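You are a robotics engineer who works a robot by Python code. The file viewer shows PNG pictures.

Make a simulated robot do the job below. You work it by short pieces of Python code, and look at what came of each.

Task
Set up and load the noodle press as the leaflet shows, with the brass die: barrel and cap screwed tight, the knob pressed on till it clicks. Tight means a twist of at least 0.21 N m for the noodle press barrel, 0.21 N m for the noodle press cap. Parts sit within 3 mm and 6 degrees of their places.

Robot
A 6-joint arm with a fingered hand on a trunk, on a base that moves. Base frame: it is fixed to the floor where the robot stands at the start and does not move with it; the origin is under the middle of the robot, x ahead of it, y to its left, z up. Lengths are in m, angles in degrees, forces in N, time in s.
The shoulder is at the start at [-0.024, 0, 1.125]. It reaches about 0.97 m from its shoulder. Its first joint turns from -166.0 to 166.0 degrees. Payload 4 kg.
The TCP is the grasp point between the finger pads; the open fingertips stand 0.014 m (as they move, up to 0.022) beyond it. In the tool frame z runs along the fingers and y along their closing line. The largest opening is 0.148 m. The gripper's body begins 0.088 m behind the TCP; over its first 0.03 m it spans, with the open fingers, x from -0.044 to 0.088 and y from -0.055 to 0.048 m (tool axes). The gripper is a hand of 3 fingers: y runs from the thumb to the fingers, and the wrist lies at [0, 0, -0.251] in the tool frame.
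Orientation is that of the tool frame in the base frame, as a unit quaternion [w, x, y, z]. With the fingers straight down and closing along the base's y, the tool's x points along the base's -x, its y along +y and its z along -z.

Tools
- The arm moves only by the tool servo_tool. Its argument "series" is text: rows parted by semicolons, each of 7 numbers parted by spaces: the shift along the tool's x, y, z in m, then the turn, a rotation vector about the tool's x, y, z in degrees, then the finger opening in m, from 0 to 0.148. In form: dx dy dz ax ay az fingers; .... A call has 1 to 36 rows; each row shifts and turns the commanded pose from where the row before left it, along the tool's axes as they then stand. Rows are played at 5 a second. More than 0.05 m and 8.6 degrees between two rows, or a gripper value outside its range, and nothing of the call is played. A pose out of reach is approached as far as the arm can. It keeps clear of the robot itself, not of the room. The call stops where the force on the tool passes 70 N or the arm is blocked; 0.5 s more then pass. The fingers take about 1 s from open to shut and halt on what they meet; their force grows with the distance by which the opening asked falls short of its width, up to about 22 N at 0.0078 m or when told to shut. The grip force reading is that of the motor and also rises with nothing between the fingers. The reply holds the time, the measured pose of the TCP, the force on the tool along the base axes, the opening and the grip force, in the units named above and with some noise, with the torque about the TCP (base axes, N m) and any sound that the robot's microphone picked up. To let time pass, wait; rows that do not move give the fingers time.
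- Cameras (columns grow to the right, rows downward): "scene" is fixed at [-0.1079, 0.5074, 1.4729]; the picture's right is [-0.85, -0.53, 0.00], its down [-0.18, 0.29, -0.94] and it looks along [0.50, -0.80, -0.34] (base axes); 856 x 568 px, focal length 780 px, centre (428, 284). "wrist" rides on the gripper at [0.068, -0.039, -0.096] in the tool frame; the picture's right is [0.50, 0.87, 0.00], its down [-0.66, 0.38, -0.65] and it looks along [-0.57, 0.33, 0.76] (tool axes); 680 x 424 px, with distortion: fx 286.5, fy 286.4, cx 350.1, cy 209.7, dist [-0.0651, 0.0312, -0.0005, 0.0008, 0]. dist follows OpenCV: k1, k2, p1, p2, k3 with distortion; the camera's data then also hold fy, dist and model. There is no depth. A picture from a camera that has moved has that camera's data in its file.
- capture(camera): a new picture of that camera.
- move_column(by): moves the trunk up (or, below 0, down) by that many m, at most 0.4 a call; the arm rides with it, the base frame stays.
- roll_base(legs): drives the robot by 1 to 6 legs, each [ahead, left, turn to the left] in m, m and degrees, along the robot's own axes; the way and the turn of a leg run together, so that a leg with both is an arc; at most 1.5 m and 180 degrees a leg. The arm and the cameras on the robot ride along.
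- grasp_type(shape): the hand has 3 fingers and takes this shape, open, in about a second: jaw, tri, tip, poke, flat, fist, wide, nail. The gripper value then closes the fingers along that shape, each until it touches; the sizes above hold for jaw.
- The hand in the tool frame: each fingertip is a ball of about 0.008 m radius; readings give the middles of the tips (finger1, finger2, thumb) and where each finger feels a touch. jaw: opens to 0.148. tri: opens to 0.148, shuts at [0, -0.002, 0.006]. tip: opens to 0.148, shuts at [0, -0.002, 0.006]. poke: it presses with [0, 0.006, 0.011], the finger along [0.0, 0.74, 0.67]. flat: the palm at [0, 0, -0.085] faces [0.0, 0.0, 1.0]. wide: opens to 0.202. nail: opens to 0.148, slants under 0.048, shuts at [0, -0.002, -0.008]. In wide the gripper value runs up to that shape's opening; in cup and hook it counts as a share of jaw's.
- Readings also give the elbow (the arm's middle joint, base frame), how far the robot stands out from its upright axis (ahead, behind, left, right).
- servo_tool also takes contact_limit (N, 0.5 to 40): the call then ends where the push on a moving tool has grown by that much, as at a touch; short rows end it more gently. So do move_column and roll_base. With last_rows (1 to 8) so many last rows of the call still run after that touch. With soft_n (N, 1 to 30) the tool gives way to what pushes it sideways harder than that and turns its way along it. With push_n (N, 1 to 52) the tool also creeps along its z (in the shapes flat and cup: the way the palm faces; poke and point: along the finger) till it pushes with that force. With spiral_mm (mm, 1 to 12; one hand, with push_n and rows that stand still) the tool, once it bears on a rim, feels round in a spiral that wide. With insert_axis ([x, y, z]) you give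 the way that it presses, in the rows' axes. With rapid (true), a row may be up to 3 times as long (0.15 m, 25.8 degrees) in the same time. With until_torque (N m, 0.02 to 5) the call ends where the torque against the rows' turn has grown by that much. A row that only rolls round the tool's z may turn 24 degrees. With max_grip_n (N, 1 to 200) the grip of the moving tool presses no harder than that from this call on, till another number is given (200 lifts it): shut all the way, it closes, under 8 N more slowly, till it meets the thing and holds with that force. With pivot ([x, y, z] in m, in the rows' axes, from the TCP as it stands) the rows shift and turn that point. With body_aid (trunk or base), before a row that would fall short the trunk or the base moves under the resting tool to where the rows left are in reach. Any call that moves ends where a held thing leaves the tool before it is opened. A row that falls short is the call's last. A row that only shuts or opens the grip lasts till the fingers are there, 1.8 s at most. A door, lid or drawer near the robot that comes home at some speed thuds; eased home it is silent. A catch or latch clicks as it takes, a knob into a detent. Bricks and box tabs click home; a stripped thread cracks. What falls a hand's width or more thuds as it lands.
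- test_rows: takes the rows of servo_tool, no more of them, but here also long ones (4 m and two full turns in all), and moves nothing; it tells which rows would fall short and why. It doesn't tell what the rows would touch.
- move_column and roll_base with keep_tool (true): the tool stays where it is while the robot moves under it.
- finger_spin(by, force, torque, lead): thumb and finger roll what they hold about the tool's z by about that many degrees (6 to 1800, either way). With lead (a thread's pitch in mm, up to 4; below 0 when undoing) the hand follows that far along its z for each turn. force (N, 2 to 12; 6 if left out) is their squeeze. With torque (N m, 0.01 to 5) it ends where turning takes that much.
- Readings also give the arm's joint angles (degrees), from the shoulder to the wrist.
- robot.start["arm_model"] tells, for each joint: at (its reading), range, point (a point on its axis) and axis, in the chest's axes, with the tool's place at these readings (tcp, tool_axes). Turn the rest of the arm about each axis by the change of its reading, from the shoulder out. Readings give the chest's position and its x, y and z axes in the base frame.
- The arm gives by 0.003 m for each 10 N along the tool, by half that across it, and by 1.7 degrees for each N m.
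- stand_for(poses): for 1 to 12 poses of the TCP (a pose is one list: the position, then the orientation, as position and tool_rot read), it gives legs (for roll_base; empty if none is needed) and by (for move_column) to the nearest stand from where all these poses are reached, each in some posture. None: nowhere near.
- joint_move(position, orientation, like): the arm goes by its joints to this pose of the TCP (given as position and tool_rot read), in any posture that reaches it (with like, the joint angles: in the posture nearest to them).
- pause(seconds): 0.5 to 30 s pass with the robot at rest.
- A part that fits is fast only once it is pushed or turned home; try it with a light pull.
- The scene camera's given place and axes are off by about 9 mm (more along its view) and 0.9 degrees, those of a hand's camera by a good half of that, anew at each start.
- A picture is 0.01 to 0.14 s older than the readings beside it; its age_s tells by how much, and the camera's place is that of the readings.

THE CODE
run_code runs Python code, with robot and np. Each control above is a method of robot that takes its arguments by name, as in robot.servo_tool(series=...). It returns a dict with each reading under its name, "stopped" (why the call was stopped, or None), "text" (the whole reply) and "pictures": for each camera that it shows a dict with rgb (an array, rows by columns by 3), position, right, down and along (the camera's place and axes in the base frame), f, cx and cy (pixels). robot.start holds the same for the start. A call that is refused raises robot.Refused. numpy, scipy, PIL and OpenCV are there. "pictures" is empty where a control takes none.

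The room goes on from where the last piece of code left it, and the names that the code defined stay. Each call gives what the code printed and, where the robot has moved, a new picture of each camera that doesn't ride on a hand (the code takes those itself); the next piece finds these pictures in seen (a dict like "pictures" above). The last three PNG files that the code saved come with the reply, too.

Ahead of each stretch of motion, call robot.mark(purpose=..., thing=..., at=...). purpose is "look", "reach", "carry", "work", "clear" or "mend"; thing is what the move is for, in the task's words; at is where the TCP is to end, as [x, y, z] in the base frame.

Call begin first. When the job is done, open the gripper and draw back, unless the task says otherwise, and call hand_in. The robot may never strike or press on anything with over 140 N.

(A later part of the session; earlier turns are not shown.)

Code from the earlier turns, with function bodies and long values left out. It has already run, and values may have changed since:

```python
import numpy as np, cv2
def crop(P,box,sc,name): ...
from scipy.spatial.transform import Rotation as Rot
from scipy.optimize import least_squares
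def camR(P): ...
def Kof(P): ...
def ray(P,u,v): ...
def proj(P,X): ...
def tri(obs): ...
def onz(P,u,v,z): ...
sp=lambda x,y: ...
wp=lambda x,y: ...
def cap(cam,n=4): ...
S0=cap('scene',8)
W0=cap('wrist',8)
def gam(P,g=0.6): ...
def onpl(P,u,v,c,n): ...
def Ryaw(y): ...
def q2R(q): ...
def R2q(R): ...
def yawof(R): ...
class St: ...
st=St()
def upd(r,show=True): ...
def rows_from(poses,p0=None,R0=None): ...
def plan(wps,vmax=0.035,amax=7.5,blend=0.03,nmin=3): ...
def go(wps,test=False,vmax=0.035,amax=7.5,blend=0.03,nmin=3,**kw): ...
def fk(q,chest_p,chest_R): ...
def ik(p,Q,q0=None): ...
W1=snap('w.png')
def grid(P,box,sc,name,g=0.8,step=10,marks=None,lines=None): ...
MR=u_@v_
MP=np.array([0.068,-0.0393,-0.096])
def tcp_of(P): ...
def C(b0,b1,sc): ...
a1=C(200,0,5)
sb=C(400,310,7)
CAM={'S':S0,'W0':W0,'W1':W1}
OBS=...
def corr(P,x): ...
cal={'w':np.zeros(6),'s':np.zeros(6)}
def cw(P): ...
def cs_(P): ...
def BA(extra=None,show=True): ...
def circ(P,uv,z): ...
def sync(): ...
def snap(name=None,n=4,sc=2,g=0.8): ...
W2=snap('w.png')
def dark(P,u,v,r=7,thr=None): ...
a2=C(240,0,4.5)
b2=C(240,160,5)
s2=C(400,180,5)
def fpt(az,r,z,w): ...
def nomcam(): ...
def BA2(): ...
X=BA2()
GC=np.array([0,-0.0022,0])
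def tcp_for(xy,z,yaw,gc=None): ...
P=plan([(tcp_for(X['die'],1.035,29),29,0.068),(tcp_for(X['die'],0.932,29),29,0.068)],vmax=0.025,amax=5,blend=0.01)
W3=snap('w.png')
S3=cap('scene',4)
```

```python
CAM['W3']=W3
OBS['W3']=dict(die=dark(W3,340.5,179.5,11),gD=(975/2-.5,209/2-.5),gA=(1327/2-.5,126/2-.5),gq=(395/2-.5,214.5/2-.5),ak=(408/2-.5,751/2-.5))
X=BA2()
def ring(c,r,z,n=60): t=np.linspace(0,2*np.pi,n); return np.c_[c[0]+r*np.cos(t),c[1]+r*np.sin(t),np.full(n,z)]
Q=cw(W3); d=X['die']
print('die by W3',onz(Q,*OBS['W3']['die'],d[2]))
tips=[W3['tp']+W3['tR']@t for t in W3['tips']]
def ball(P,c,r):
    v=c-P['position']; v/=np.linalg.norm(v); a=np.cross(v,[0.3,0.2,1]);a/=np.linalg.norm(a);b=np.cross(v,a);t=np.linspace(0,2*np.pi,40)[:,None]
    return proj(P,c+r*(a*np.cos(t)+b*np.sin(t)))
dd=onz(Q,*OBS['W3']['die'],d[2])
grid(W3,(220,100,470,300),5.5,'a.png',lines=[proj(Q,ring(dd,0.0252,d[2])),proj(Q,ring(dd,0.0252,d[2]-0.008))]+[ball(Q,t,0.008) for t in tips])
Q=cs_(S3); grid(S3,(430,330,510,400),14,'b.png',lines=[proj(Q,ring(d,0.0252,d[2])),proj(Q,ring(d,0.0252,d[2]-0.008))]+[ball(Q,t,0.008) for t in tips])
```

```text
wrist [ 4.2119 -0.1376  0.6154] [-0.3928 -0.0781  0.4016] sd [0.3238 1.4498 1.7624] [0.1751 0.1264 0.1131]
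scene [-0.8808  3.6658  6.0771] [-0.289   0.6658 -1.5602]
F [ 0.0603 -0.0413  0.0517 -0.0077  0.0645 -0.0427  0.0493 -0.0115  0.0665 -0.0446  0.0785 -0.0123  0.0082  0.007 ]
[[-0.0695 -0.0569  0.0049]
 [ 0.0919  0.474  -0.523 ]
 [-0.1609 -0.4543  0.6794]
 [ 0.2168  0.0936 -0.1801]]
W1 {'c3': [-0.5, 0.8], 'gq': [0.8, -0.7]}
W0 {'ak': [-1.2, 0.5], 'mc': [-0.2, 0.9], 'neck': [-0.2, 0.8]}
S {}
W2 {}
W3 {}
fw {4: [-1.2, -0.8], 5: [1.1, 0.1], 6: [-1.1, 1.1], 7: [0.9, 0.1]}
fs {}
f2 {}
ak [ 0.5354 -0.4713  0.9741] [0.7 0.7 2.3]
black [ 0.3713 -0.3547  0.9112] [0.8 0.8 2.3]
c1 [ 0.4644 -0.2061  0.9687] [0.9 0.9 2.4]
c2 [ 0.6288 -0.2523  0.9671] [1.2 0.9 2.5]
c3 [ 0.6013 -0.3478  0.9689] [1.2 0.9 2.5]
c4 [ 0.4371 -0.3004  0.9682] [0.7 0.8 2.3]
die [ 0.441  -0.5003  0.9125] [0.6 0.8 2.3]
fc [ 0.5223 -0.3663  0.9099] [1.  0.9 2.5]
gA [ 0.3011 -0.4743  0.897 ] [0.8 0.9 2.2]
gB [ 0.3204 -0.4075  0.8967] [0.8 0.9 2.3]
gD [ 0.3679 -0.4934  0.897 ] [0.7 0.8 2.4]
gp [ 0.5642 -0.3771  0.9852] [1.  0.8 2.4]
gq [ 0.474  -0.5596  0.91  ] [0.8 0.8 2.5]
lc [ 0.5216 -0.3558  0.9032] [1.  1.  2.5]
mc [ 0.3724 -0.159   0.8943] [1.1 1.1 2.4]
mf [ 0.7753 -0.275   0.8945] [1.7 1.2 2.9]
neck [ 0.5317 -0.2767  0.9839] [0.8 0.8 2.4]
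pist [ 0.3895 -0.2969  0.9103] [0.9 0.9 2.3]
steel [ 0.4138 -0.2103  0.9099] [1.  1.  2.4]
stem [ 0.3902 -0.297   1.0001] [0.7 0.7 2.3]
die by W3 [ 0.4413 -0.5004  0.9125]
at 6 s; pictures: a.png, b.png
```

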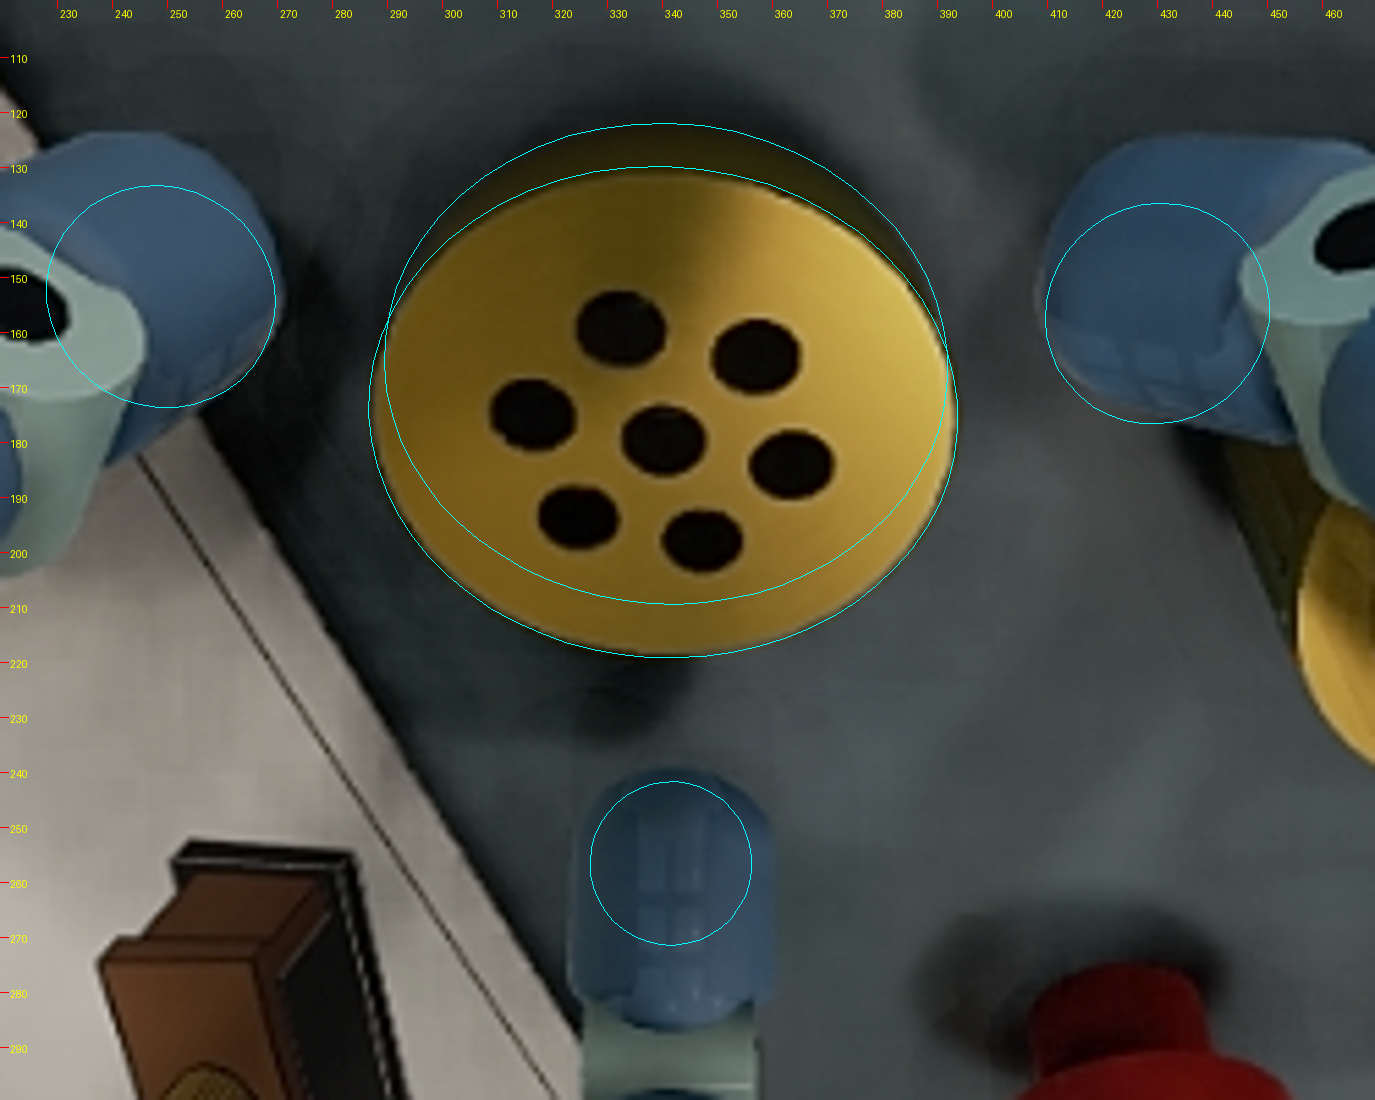

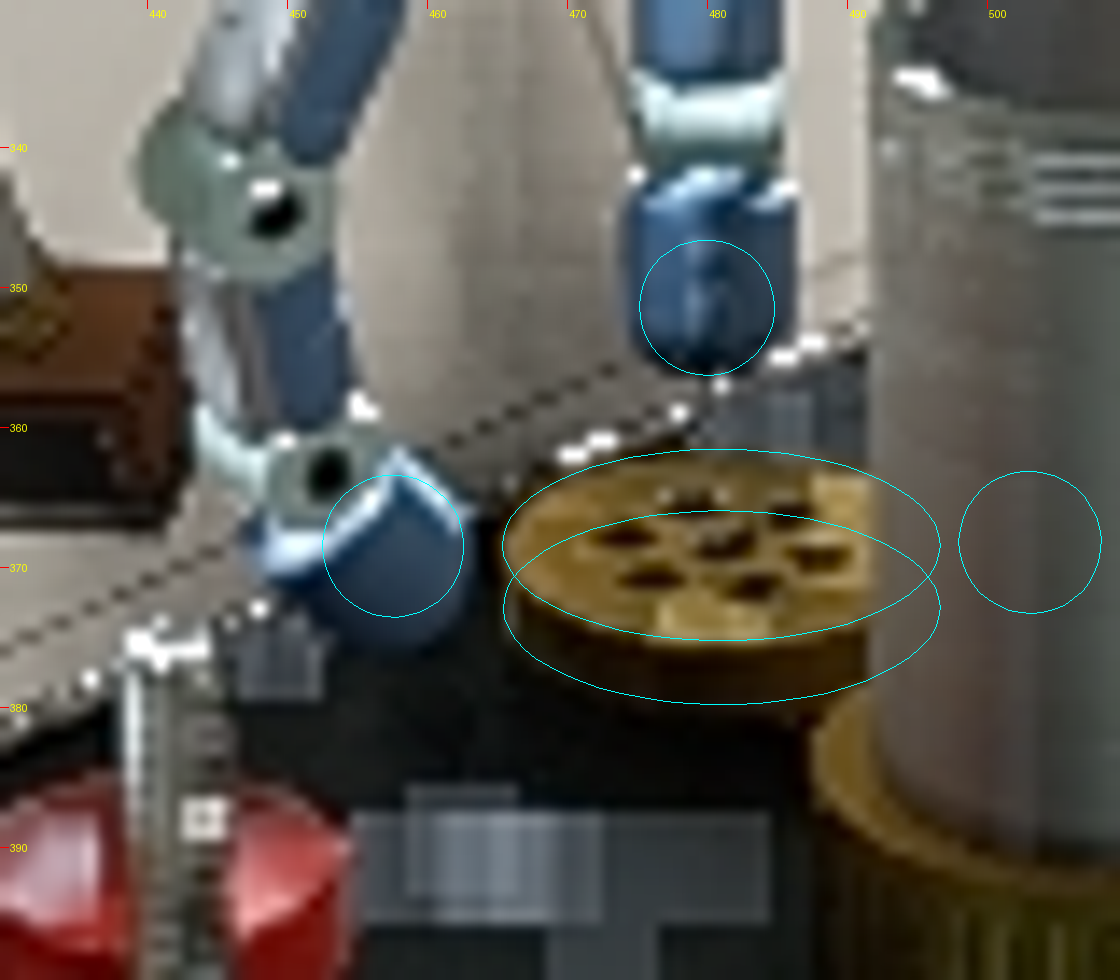

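```python
r=go([(st.p+[-0.0004,-0.0002,-0.0143],st.yaw+0.2,0.068)],vmax=0.006,contact_limit=4)
if not r['stopped']:
    r=upd(robot.servo_tool(series='0 0 0 0 0 0 0.035;0 0 0 0 0 0 0.035',max_grip_n=10)); st.g=0.035
W4=snap('w.png'); S4=cap('scene',4)
crop(gam(S4),(420,290,560,420),7,'s.png')
```

```text
time: 7.4 | position: [0.4402, -0.4987, 0.916] | contact_force: [0.2, 0.4, 0.1] | torque: [0.01, 0.0, -0.01] | width: 0.0678 | gripper_force: 0.2 | fingertips: [[0.0355, 0.0214, 0.006], [-0.0364, 0.0209, 0.0062], [0.0, -0.0421, 0.0058]] | joint angles: [47.6, 57.1, 0.0, 50.7, 6.1, 67.2, -169.0] | joints allow a turn about the tool's z of: [340.0, 0.0] | robot x, y, heading: [0.0008, 0.0043, 0.1] | chest position: [-0.0543, -0.0008, 1.1299]
   yaw 29.18 tilt [-0.1109 -0.0289] stopped: None
time: 8.6 | position: [0.4401, -0.5004, 0.9158] | contact_force: [-1.0, -0.1, 0.3] | mean force: [0.03, 0.19, -0.05] | torque: [0.03, 0.03, -0.01] | width: 0.0477 | gripper_force: 10.4 | fingertips: [[0.0263, 0.0153, 0.0053], [-0.0257, 0.0146, 0.0052], [0.0003, -0.0315, 0.0045]] | touch: [[0.0223, 0.0123, 0.0053], [-0.0222, 0.0119, 0.005], [0.0001, -0.0252, 0.005]] | joint angles: [47.6, 57.1, 0.0, 50.6, 6.1, 67.2, -168.9] | joints allow a turn about the tool's z of: [340.0, 0.0] | robot x, y, heading: [0.0008, 0.0043, 0.1] | chest position: [-0.0542, -0.0009, 1.1299]
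   yaw 29.18 tilt [-0.1109 -0.0289] stopped: None
tcp [ 0.4404 -0.5005  0.9145] yaw 29.21 [-0.0602 -0.032 ]
at 9 s; pictures: scene, w.png, s.png
```

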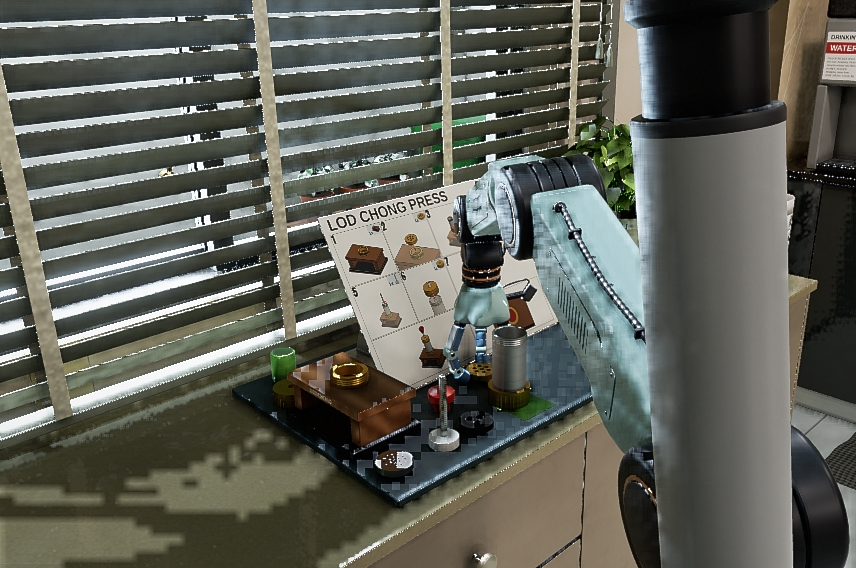

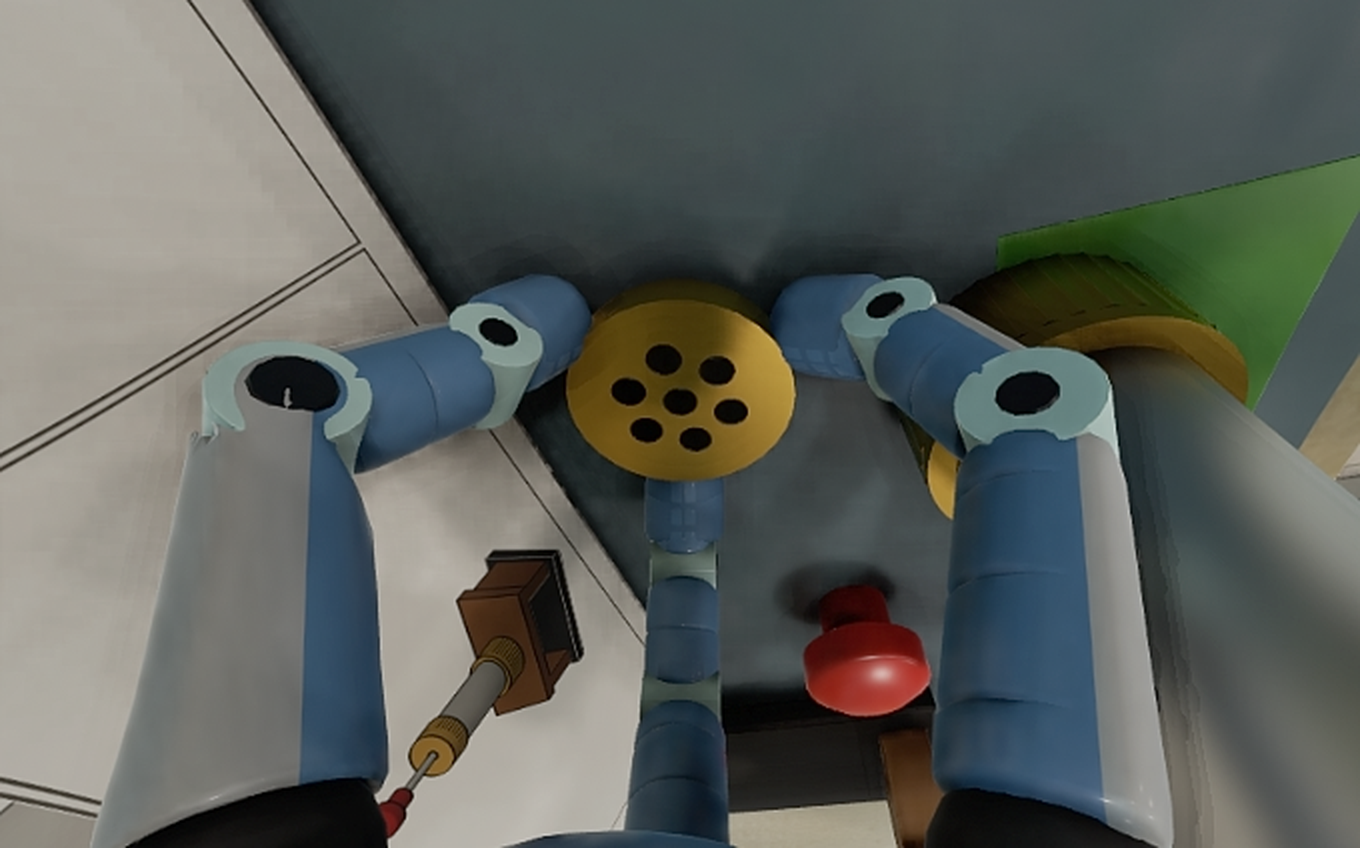

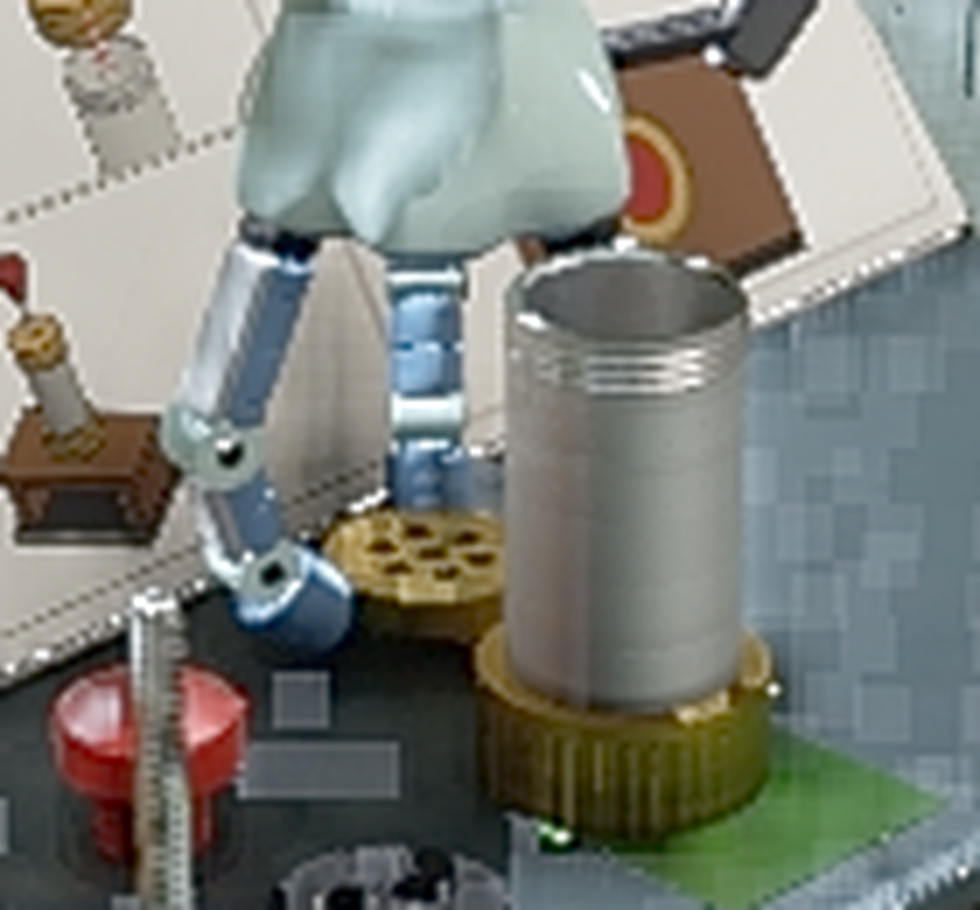

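```python
holes=[dark(W4,x/2,y/2,12) for x,y in [(680,401),(663,359),(717,370),(731,411),(695,438),(646,430),(628,391)]]
T=corr(nomcam(),cal['w'])
def fdie(x):
    R=Rot.from_rotvec([x[3],x[4],0]).as_matrix(); a=x[5]+np.arange(6)*np.pi/3
    pts=np.r_[[[0,0,0]],np.c_[x[6]*np.cos(a),x[6]*np.sin(a),np.zeros(6)]]@R.T+x[:3]
    return np.r_[(proj(T,pts)-np.array(holes)).ravel(),(x[2]-0.0025)*1000]
print([onz(T,*h,0.0025) for h in holes[:3]])
for sg in (1,-1):
    s=least_squares(fdie,[0,0,0.0025,0,0,-0.8,0.011]); 
print(s.x,np.degrees(s.x[3:5]),s.cost)
print(onz(cw(W4),*holes[0],0.9125))
robot.mark(purpose='carry',thing='brass die',at=[0.5317,-0.2767,0.995])
NK=X['neck'].copy()
r=go([((st.p[0],st.p[1],1.05),29,0.035),((NK[0],NK[1],1.055),22,0.035)],vmax=0.03,blend=0.03)
W5=snap('w.png'); S5=cap('scene',4)
crop(gam(S5),(270,250,430,420),6,'s.png')
```

```text
[array([-0.0002, -0.0002,  0.0025]), array([ 0.0078, -0.0085,  0.0025]), array([0.0111, 0.0008, 0.0025])]
[-0.0001 -0.0004  0.0025 -0.07   -0.0651 -0.8491  0.0111] [-4.0135 -3.7317] 3.2923802350476623
[ 0.4404 -0.5009  0.9125]
time: 12.0 | position: [0.5306, -0.2757, 1.0563] | contact_force: [-0.2, 1.1, -1.7] | torque: [0.0, 0.0, -0.03] | width: 0.0476 | gripper_force: 9.8 | fingertips: [[0.0263, 0.0153, 0.0053], [-0.0262, 0.0144, 0.0047], [0.0003, -0.0315, 0.0045]] | touch: [[0.0219, 0.0114, 0.0051], [-0.0211, 0.0111, 0.005], [-0.0007, -0.0265, 0.0051]] | joint angles: [27.7, 35.6, 0.0, 65.4, 3.9, 72.5, -140.6] | joints allow a turn about the tool's z of: [310.0, -30.0] | robot x, y, heading: [0.0008, 0.0043, 0.1] | chest position: [-0.0539, -0.0009, 1.1299]
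   yaw 22.15 tilt [-0.1565  0.203 ] stopped: None
tcp [ 0.5316 -0.2753  1.0567] yaw 22.08 [-0.1685  0.2558]
at 12 s; pictures: scene, w.png, s.png
```

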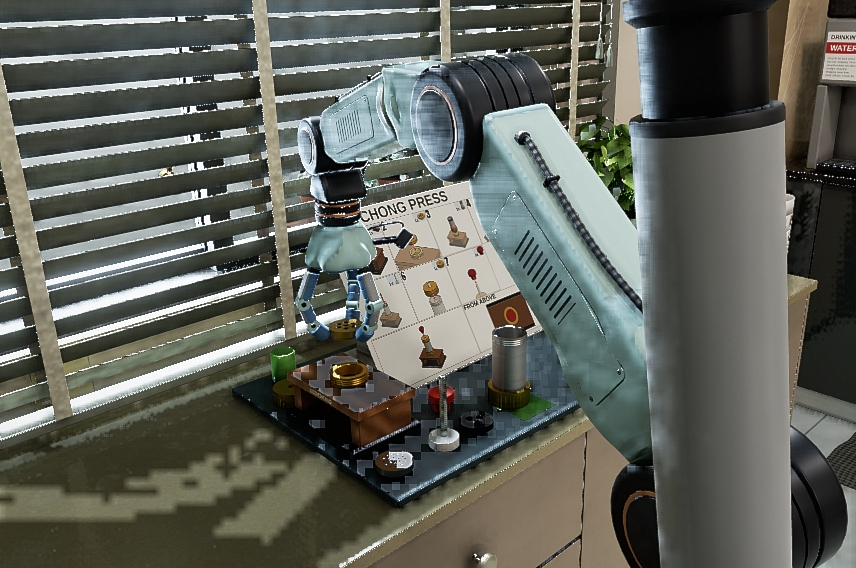

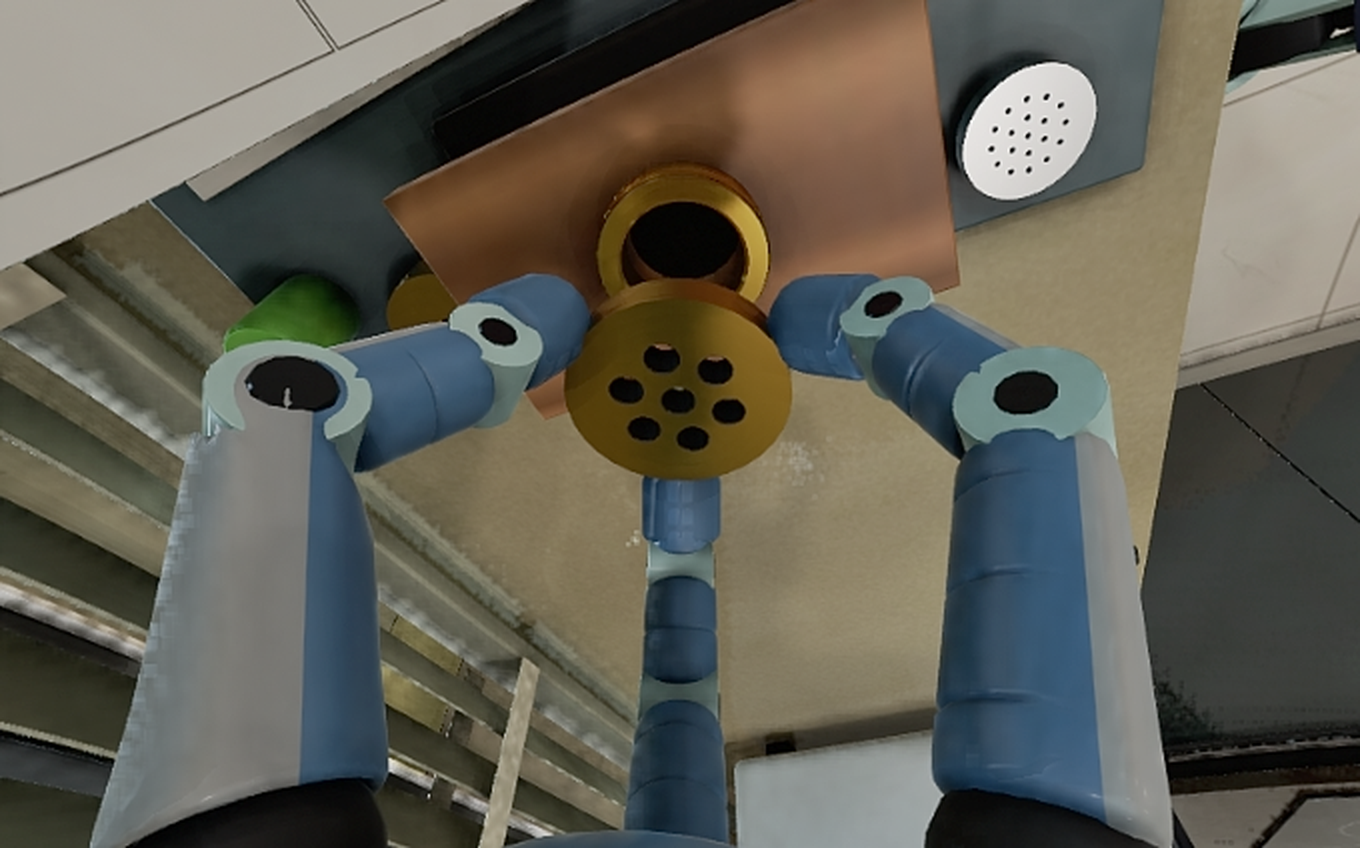

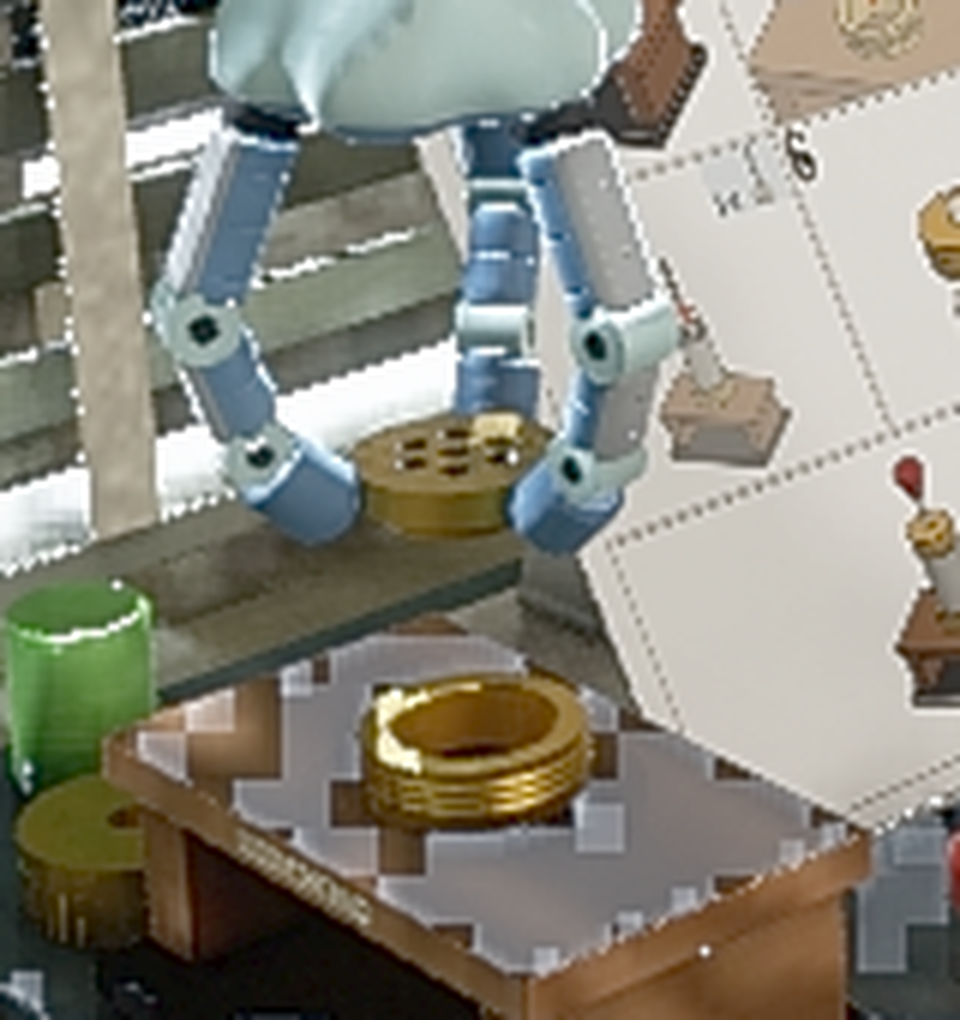

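```python
from scipy.ndimage import map_coordinates, gaussian_filter
def edges(P,c,r,z,angs,w=0.002,Rm=None):
    img=P['rgb'].astype(float); out=[]
    for a in np.radians(angs):
        rr=np.linspace(r-w,r+w,41); pts=np.c_[c[0]+rr*np.cos(a),c[1]+rr*np.sin(a),np.full(41,z)]
        uv=proj(P,pts)
        if uv.min()<1 or uv[:,0].max()>img.shape[1]-2 or uv[:,1].max()>img.shape[0]-2: continue
        prof=np.stack([map_coordinates(img[...,k],[uv[:,1],uv[:,0]],order=1) for k in range(3)],1)
        g=np.linalg.norm(np.gradient(gaussian_filter(prof,(1.5,0)),axis=0),axis=1); i=np.argmax(g)
        if 1<i<39:
            ww=np.clip(g-0.7*g[i],0,None)*(np.abs(np.arange(41)-i)<7); j=(ww*np.arange(41)).sum()/ww.sum()
            out.append([np.interp(j,np.arange(41),uv[:,k]) for k in range(2)])
    return np.array(out)
def fitc(P,c,r,z,angs=np.arange(0,360,6),w=0.002,fixr=False,it=2):
    for k in range(it):
        uv=edges(P,c,r,z,angs,w); p=np.array([onz(P,u,v,z)[:2] for u,v in uv])
        s=least_squares(lambda x:(np.linalg.norm(p-x[:2],axis=1)-(r if fixr else x[2]))*1000,[c[0],c[1],r],loss='cauchy',f_scale=0.15,x_scale=1e-3)
        c=s.x[:2]; r=r if fixr else s.x[2]; w=min(w,0.0015)
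    return np.array(c),r,uv[np.abs(s.fun)<0.4],np.median(np.abs(s.fun))
CAM['W5']=W5
OBS['W5']=dict(steel=dark(W5,514,67.5,3),c3=(384/2-.5,201/2-.5),c1=(959/2-.5,284/2-.5),c2=(548/2-.5,419/2-.5),mc=(1143/2-.5,167/2-.5),gp=(335/2-.5,50/2-.5))
X=BA(show=False) if False else X
Q=cw(W5); camaz=210+22
ci,ri,uvi,e=fitc(Q,NK,0.0195,0.984,np.arange(camaz-100,camaz+100,4),0.003); print('inner',ci,ri,len(uvi),e)
co,ro,uvo,e=fitc(Q,NK,0.026,0.984,np.arange(camaz-100,camaz+100,4),0.002); print('outer',co,ro,len(uvo),e)
cd,rd,uvd,e=fitc(T if False else dict(T,rgb=W5['rgb']),[0,0],0.025,0.0025); print('die in tool',cd,rd,len(uvd),e)
grid(W5,(260,60,420,260),6,'a.png',marks=np.r_[uvi,uvo,uvd])
print({k:(onz(Q,*v,X[k][2])-X[k])[:2]*1000 for k,v in OBS['W5'].items()})
```

```text
inner [ 0.5329 -0.2748] 0.020149914485741775 50 0.10646753915149673
outer [ 0.533  -0.2754] 0.026706255087380386 36 0.10201395492821785
die in tool [-0.0003 -0.0005] 0.024926742618456732 55 0.11754190871986203
{'steel': array([-1.0055,  1.3026]), 'c3': array([-1.0478,  1.0458]), 'c1': array([0.5481, 1.3241]), 'c2': array([-0.6876,  2.7407]), 'mc': array([-0.867 ,  1.6849]), 'gp': array([1.4561, 1.8093])}
at 12 s; pictures: a.png
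```

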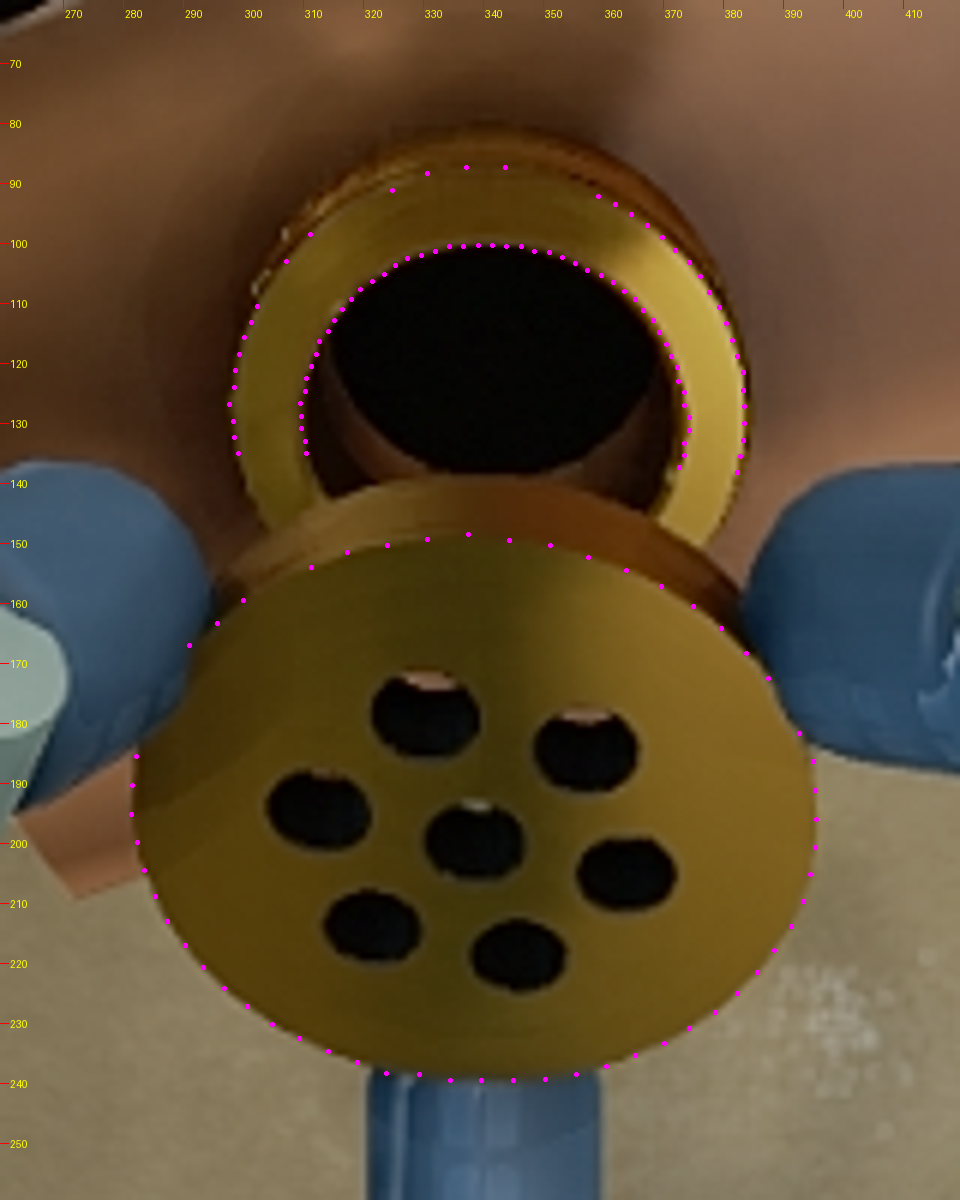

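```python
OBS['W5']['neck']=tuple(proj(Q,[*(0.7*ci+0.3*co),0.984])[0])
W0c=cal['w'].copy()
PV={}
def BA3(show=True,sig=0.0009):
    names=sorted({k for o in OBS.values() for k in o if sum(k in o2 for o2 in OBS.values())>1})
    X0=np.array([tri([(CAM[c],*OBS[c][k]) for c in OBS if k in OBS[c]])[0] for k in names])
    wn=[c for c in OBS if c!='S']; nw=12+6*len(wn)
    def f(x,det=False):
        X=x[nw:].reshape(-1,3); res=[(x[:3]-W0c[:3])/[0.0004,0.001,0.0015],x[3:6]/np.radians(0.4),x[6:9]/0.006,x[9:12]/np.radians(0.9)]; D={}
        for c,o in OBS.items():
            if c=='S': P=corr(CAM[c],x[6:12])
            else:
                e=x[12+6*wn.index(c):][:6]; P=corr(corr(CAM[c],x[:6]),e); res+= [e[:3]/sig,e[3:]/np.radians(0.1)]; PV[c]=P
            ks=[k for k in o if k in names]; e=proj(P,X[[names.index(k) for k in ks]])-np.array([o[k] for k in ks]); res.append(e.ravel()/0.4); D[c]=dict(zip(ks,e.round(1).tolist()))
        Tn=corr(nomcam(),x[:6]); res.append((onz(Tn,*holes[0],0.0025)[:2]-[0.0002,0.0001])/0.0006)
        res.append((proj(Tn,[fpt(150,0.0385,0.0051,0),fpt(150,0.0818,0.006,0)])[:,0]-np.array([341.7,342.5]))/0.7)
        return D if det else np.concatenate(res)
    s=least_squares(f,np.r_[cal['w'],cal['s'],np.zeros(nw-12),X0.ravel()],loss='soft_l1',f_scale=2,x_scale=1e-3)
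    cal['w']=s.x[:6];cal['s']=s.x[6:12]; sd=np.sqrt(np.diag(np.linalg.inv(s.jac.T@s.jac)))
    X=dict(zip(names,s.x[nw:].reshape(-1,3))); D=f(s.x,True)
    print('wrist',s.x[:3]*1000,np.degrees(s.x[3:6]),'sd',sd[:3]*1000,np.degrees(sd[3:6]))
    for c in wn: print(c,((PV[c]['position']-cw(CAM[c])['position'])*1000).round(1),{k:v for k,v in D[c].items() if max(map(abs,v))>0.8})
    if show: print({k:X[k].round(4).tolist() for k in names})
    return X
X=BA3()
NK=X['neck'].copy(); Q=cw(W5); T=corr(nomcam(),cal['w'])
ci,ri,uvi,e=fitc(Q,NK,0.020,NK[2],np.arange(camaz-100,camaz+100,4),0.003)
cd,rd,uvd,e=fitc(dict(T,rgb=W5['rgb']),[0,0],0.025,0.0025)
dw=W5['tp']+W5['tR']@np.r_[cd,0.0145]
print(ci,ri,cd,'die',dw,'delta',(ci-dw[:2])*1000)
```

```text
wrist [ 4.3468 -0.2963  0.2524] [-0.3547 -0.0367  0.4083] sd [0.3242 0.5358 1.4491] [0.1707 0.119  0.1773]
W1 [0.  0.1 0.2] {}
W0 [-0.2  0.3  1. ] {'ak': [-1.3, 0.5], 'mc': [-0.2, 0.9], 'c1': [-0.9, 0.7], 'neck': [-0.2, 1.0]}
W2 [ 0.3  0.  -0.8] {}
W3 [0.1 0.2 0. ] {}
W5 [-0.3 -0.6 -0.3] {}
{'ak': [0.5357, -0.4712, 0.9741], 'black': [0.3713, -0.3544, 0.9112], 'c1': [0.4648, -0.2057, 0.9687], 'c2': [0.628, -0.2511, 0.9676], 'c3': [0.6, -0.3477, 0.9694], 'c4': [0.4373, -0.3, 0.9683], 'die': [0.4412, -0.5002, 0.9123], 'fc': [0.5228, -0.3658, 0.9096], 'gA': [0.3011, -0.4743, 0.8968], 'gB': [0.3203, -0.4072, 0.8966], 'gD': [0.368, -0.4933, 0.8966], 'gp': [0.5655, -0.3764, 0.9847], 'gq': [0.4743, -0.5597, 0.9098], 'lc': [0.5221, -0.3554, 0.9028], 'mc': [0.3721, -0.1584, 0.8946], 'mf': [0.7757, -0.2745, 0.8947], 'neck': [0.5325, -0.276, 0.9839], 'pist': [0.3894, -0.2965, 0.9103], 'steel': [0.4132, -0.21, 0.9103], 'stem': [0.3901, -0.2966, 1.0003]}
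[ 0.5329 -0.2748] 0.020197481434316628 [-0.0002 -0.0005] die [ 0.5319 -0.2756  1.0422] delta [0.9364 0.7846]
at 12 s; pictures: none, as the robot has not moved
```

```python
p=st.p+[0.0008,0.0005,0]
r=go([((p[0],p[1],1.008),22,0.035)],vmax=0.02)
W6=snap(); Q=cw(W6)
r=go([((st.p[0],st.p[1],0.990),22,0.035)],vmax=0.003,contact_limit=3)
W7=snap('w.png'); S7=cap('scene',4)
crop(gam(S7),(290,300,420,420),8,'s.png'); crop(gam(W6),(240,100,440,260),5,'a.png')
```

```text
time: 13.4 | position: [0.532, -0.2744, 1.0091] | contact_force: [0.1, -0.2, -1.9] | torque: [0.01, -0.03, -0.01] | width: 0.0476 | gripper_force: 10.3 | fingertips: [[0.0263, 0.0153, 0.0053], [-0.0262, 0.0144, 0.0047], [0.0003, -0.0315, 0.0045]] | touch: [[0.0212, 0.0119, 0.0049], [-0.022, 0.0114, 0.0048], [0.0, -0.026, 0.0048]] | joint angles: [27.2, 37.7, 0.0, 69.8, 3.8, 65.6, -140.6] | joints allow a turn about the tool's z of: [310.0, -30.0] | robot x, y, heading: [0.0008, 0.0043, 0.1] | chest position: [-0.0541, -0.0008, 1.1299]
   yaw 22.15 tilt [0.225 0.044] stopped: None
tcp [ 0.5317 -0.2747  1.0086] yaw 22.00 [ 0.1629 -0.1742]
time: 15.4 | position: [0.5325, -0.275, 0.9979] | contact_force: [0.1, -0.4, -0.5] | torque: [0.01, -0.01, -0.01] | width: 0.0481 | gripper_force: 10.2 | fingertips: [[0.0263, 0.0153, 0.0053], [-0.0259, 0.0153, 0.0052], [0.0, -0.0302, 0.005]] | touch: [[0.022, 0.0122, 0.0048], [-0.0227, 0.0118, 0.0065], [-0.0001, -0.0246, 0.0046]] | joint angles: [27.2, 38.2, 0.0, 70.7, 3.9, 64.1, -140.7] | joints allow a turn about the tool's z of: [310.0, -30.0] | robot x, y, heading: [0.0008, 0.0043, 0.1] | chest position: [-0.0543, -0.0008, 1.1299] | stopped in row 7: the force on the tool changed by as much as was asked; the commanded pose now lies on the row's line, as far along as the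 tool got
   yaw 22.15 tilt [ 0.247  -0.0685] stopped: stopped in row 7: the force on the tool changed by as much as was asked; the commanded pose now lies on the row's line, as far along as the tool got
tcp [ 0.5324 -0.2758  0.9976] yaw 21.97 [ 0.3451 -0.1413]
at 15 s; pictures: scene, w.png, s.png, a.png
```

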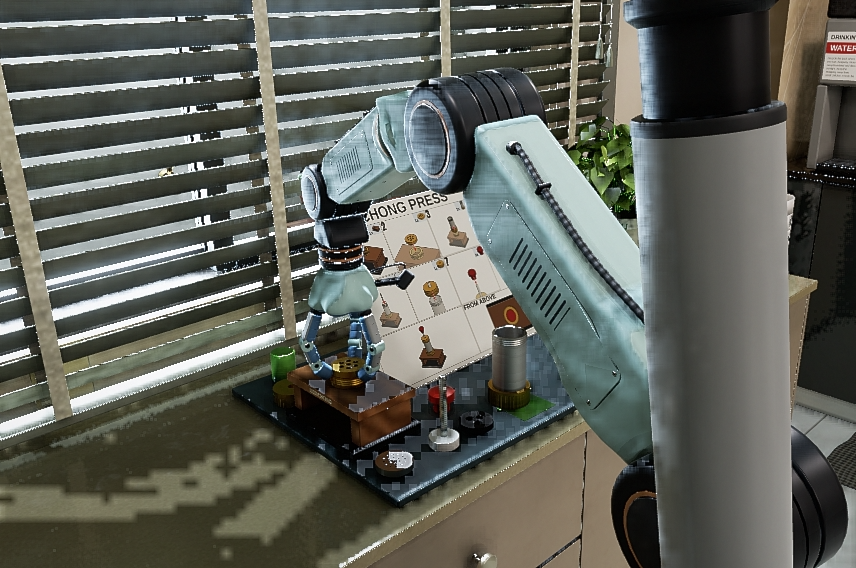

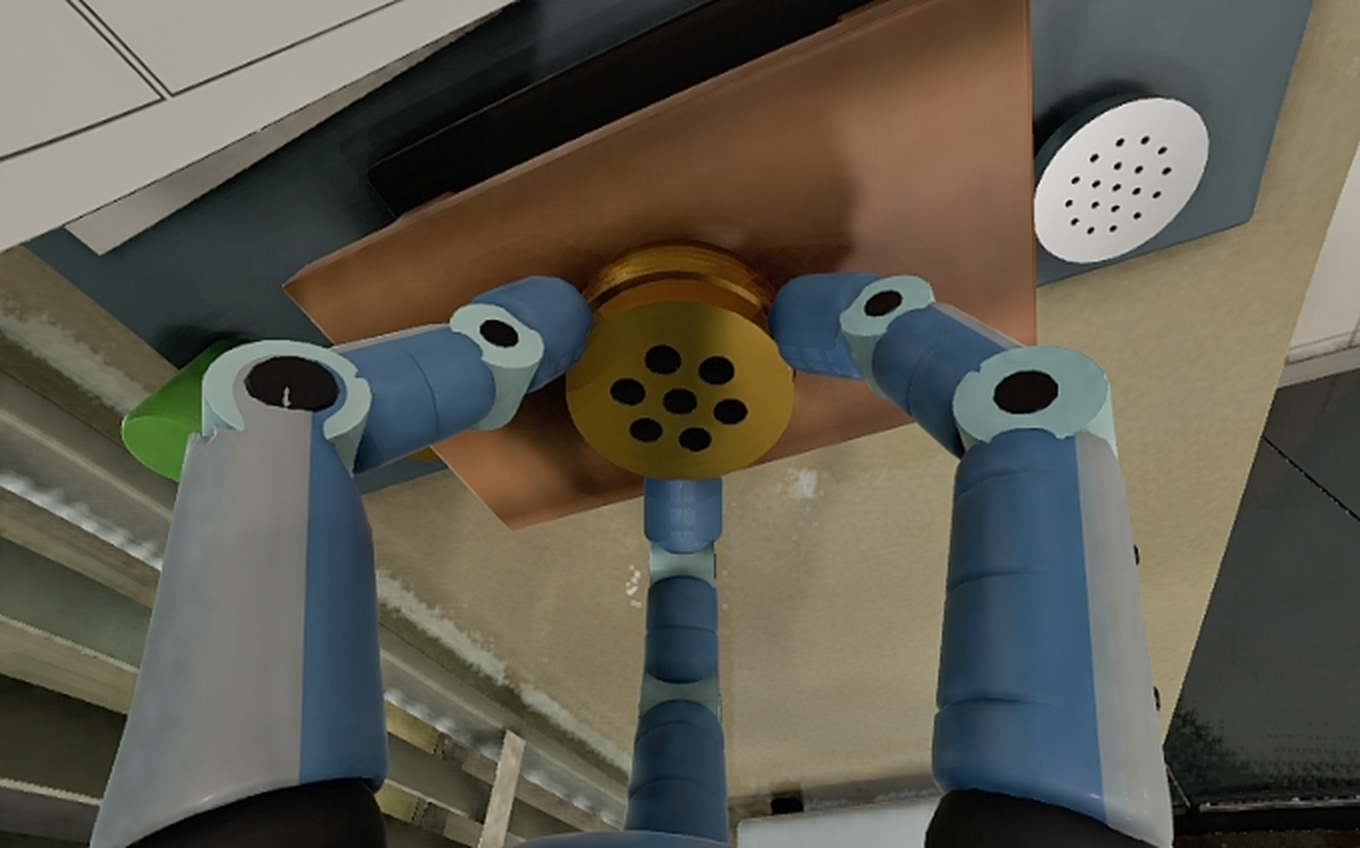

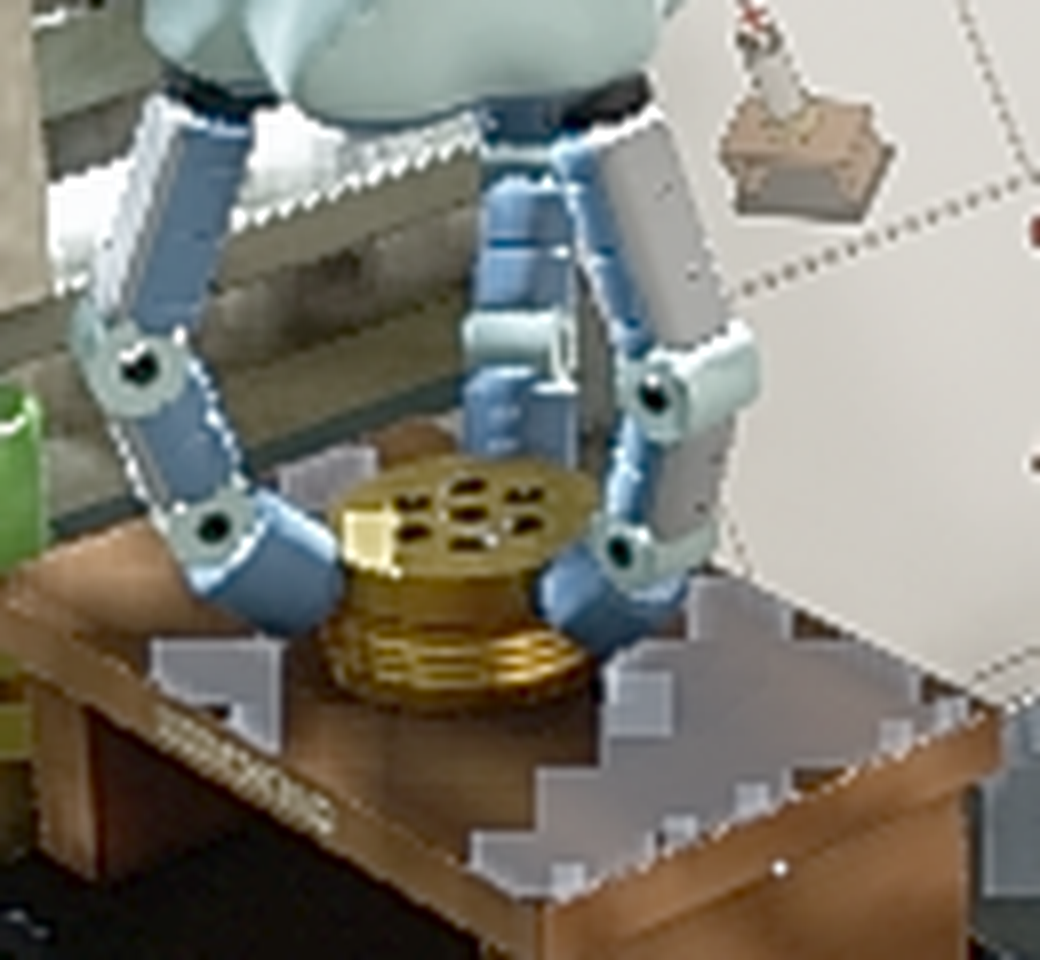

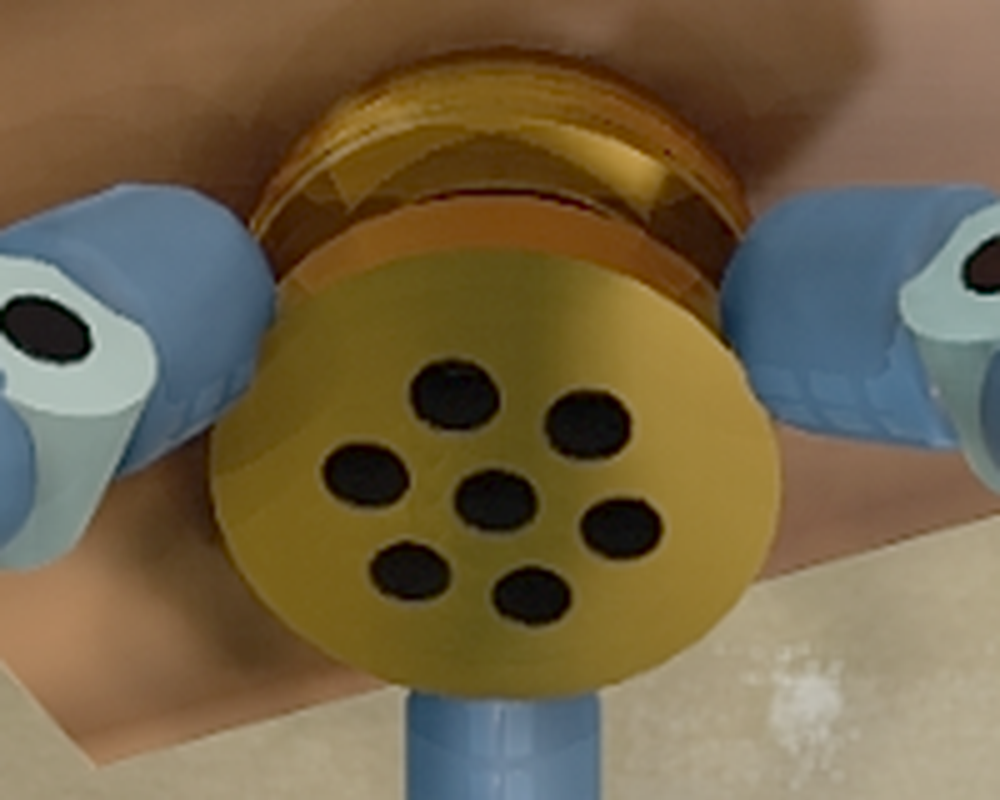

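```python
Q=cw(W7); nk=np.array([0.5326,-0.2757])
grid(W7,(270,105,410,185),10,'a.png',g=0.6)
grid(W7,(270,105,410,185),10,'b.png',g=0.6,lines=[proj(Q,ring(nk,0.0267,0.984)),proj(Q,ring(nk,0.0275,0.9685)),proj(T,ring([0,0],0.025,0.0105)),proj(T,ring([0,0],0.025,0.0025))])
Qs=cs_(S7); grid(S7,(320,345,380,395),20,'c.png',g=0.7,lines=[proj(Qs,ring(nk,0.0267,0.984)),proj(Qs,ring(nk,0.025,0.9952))])
```

```text
at 15 s; pictures: a.png, b.png, c.png
```

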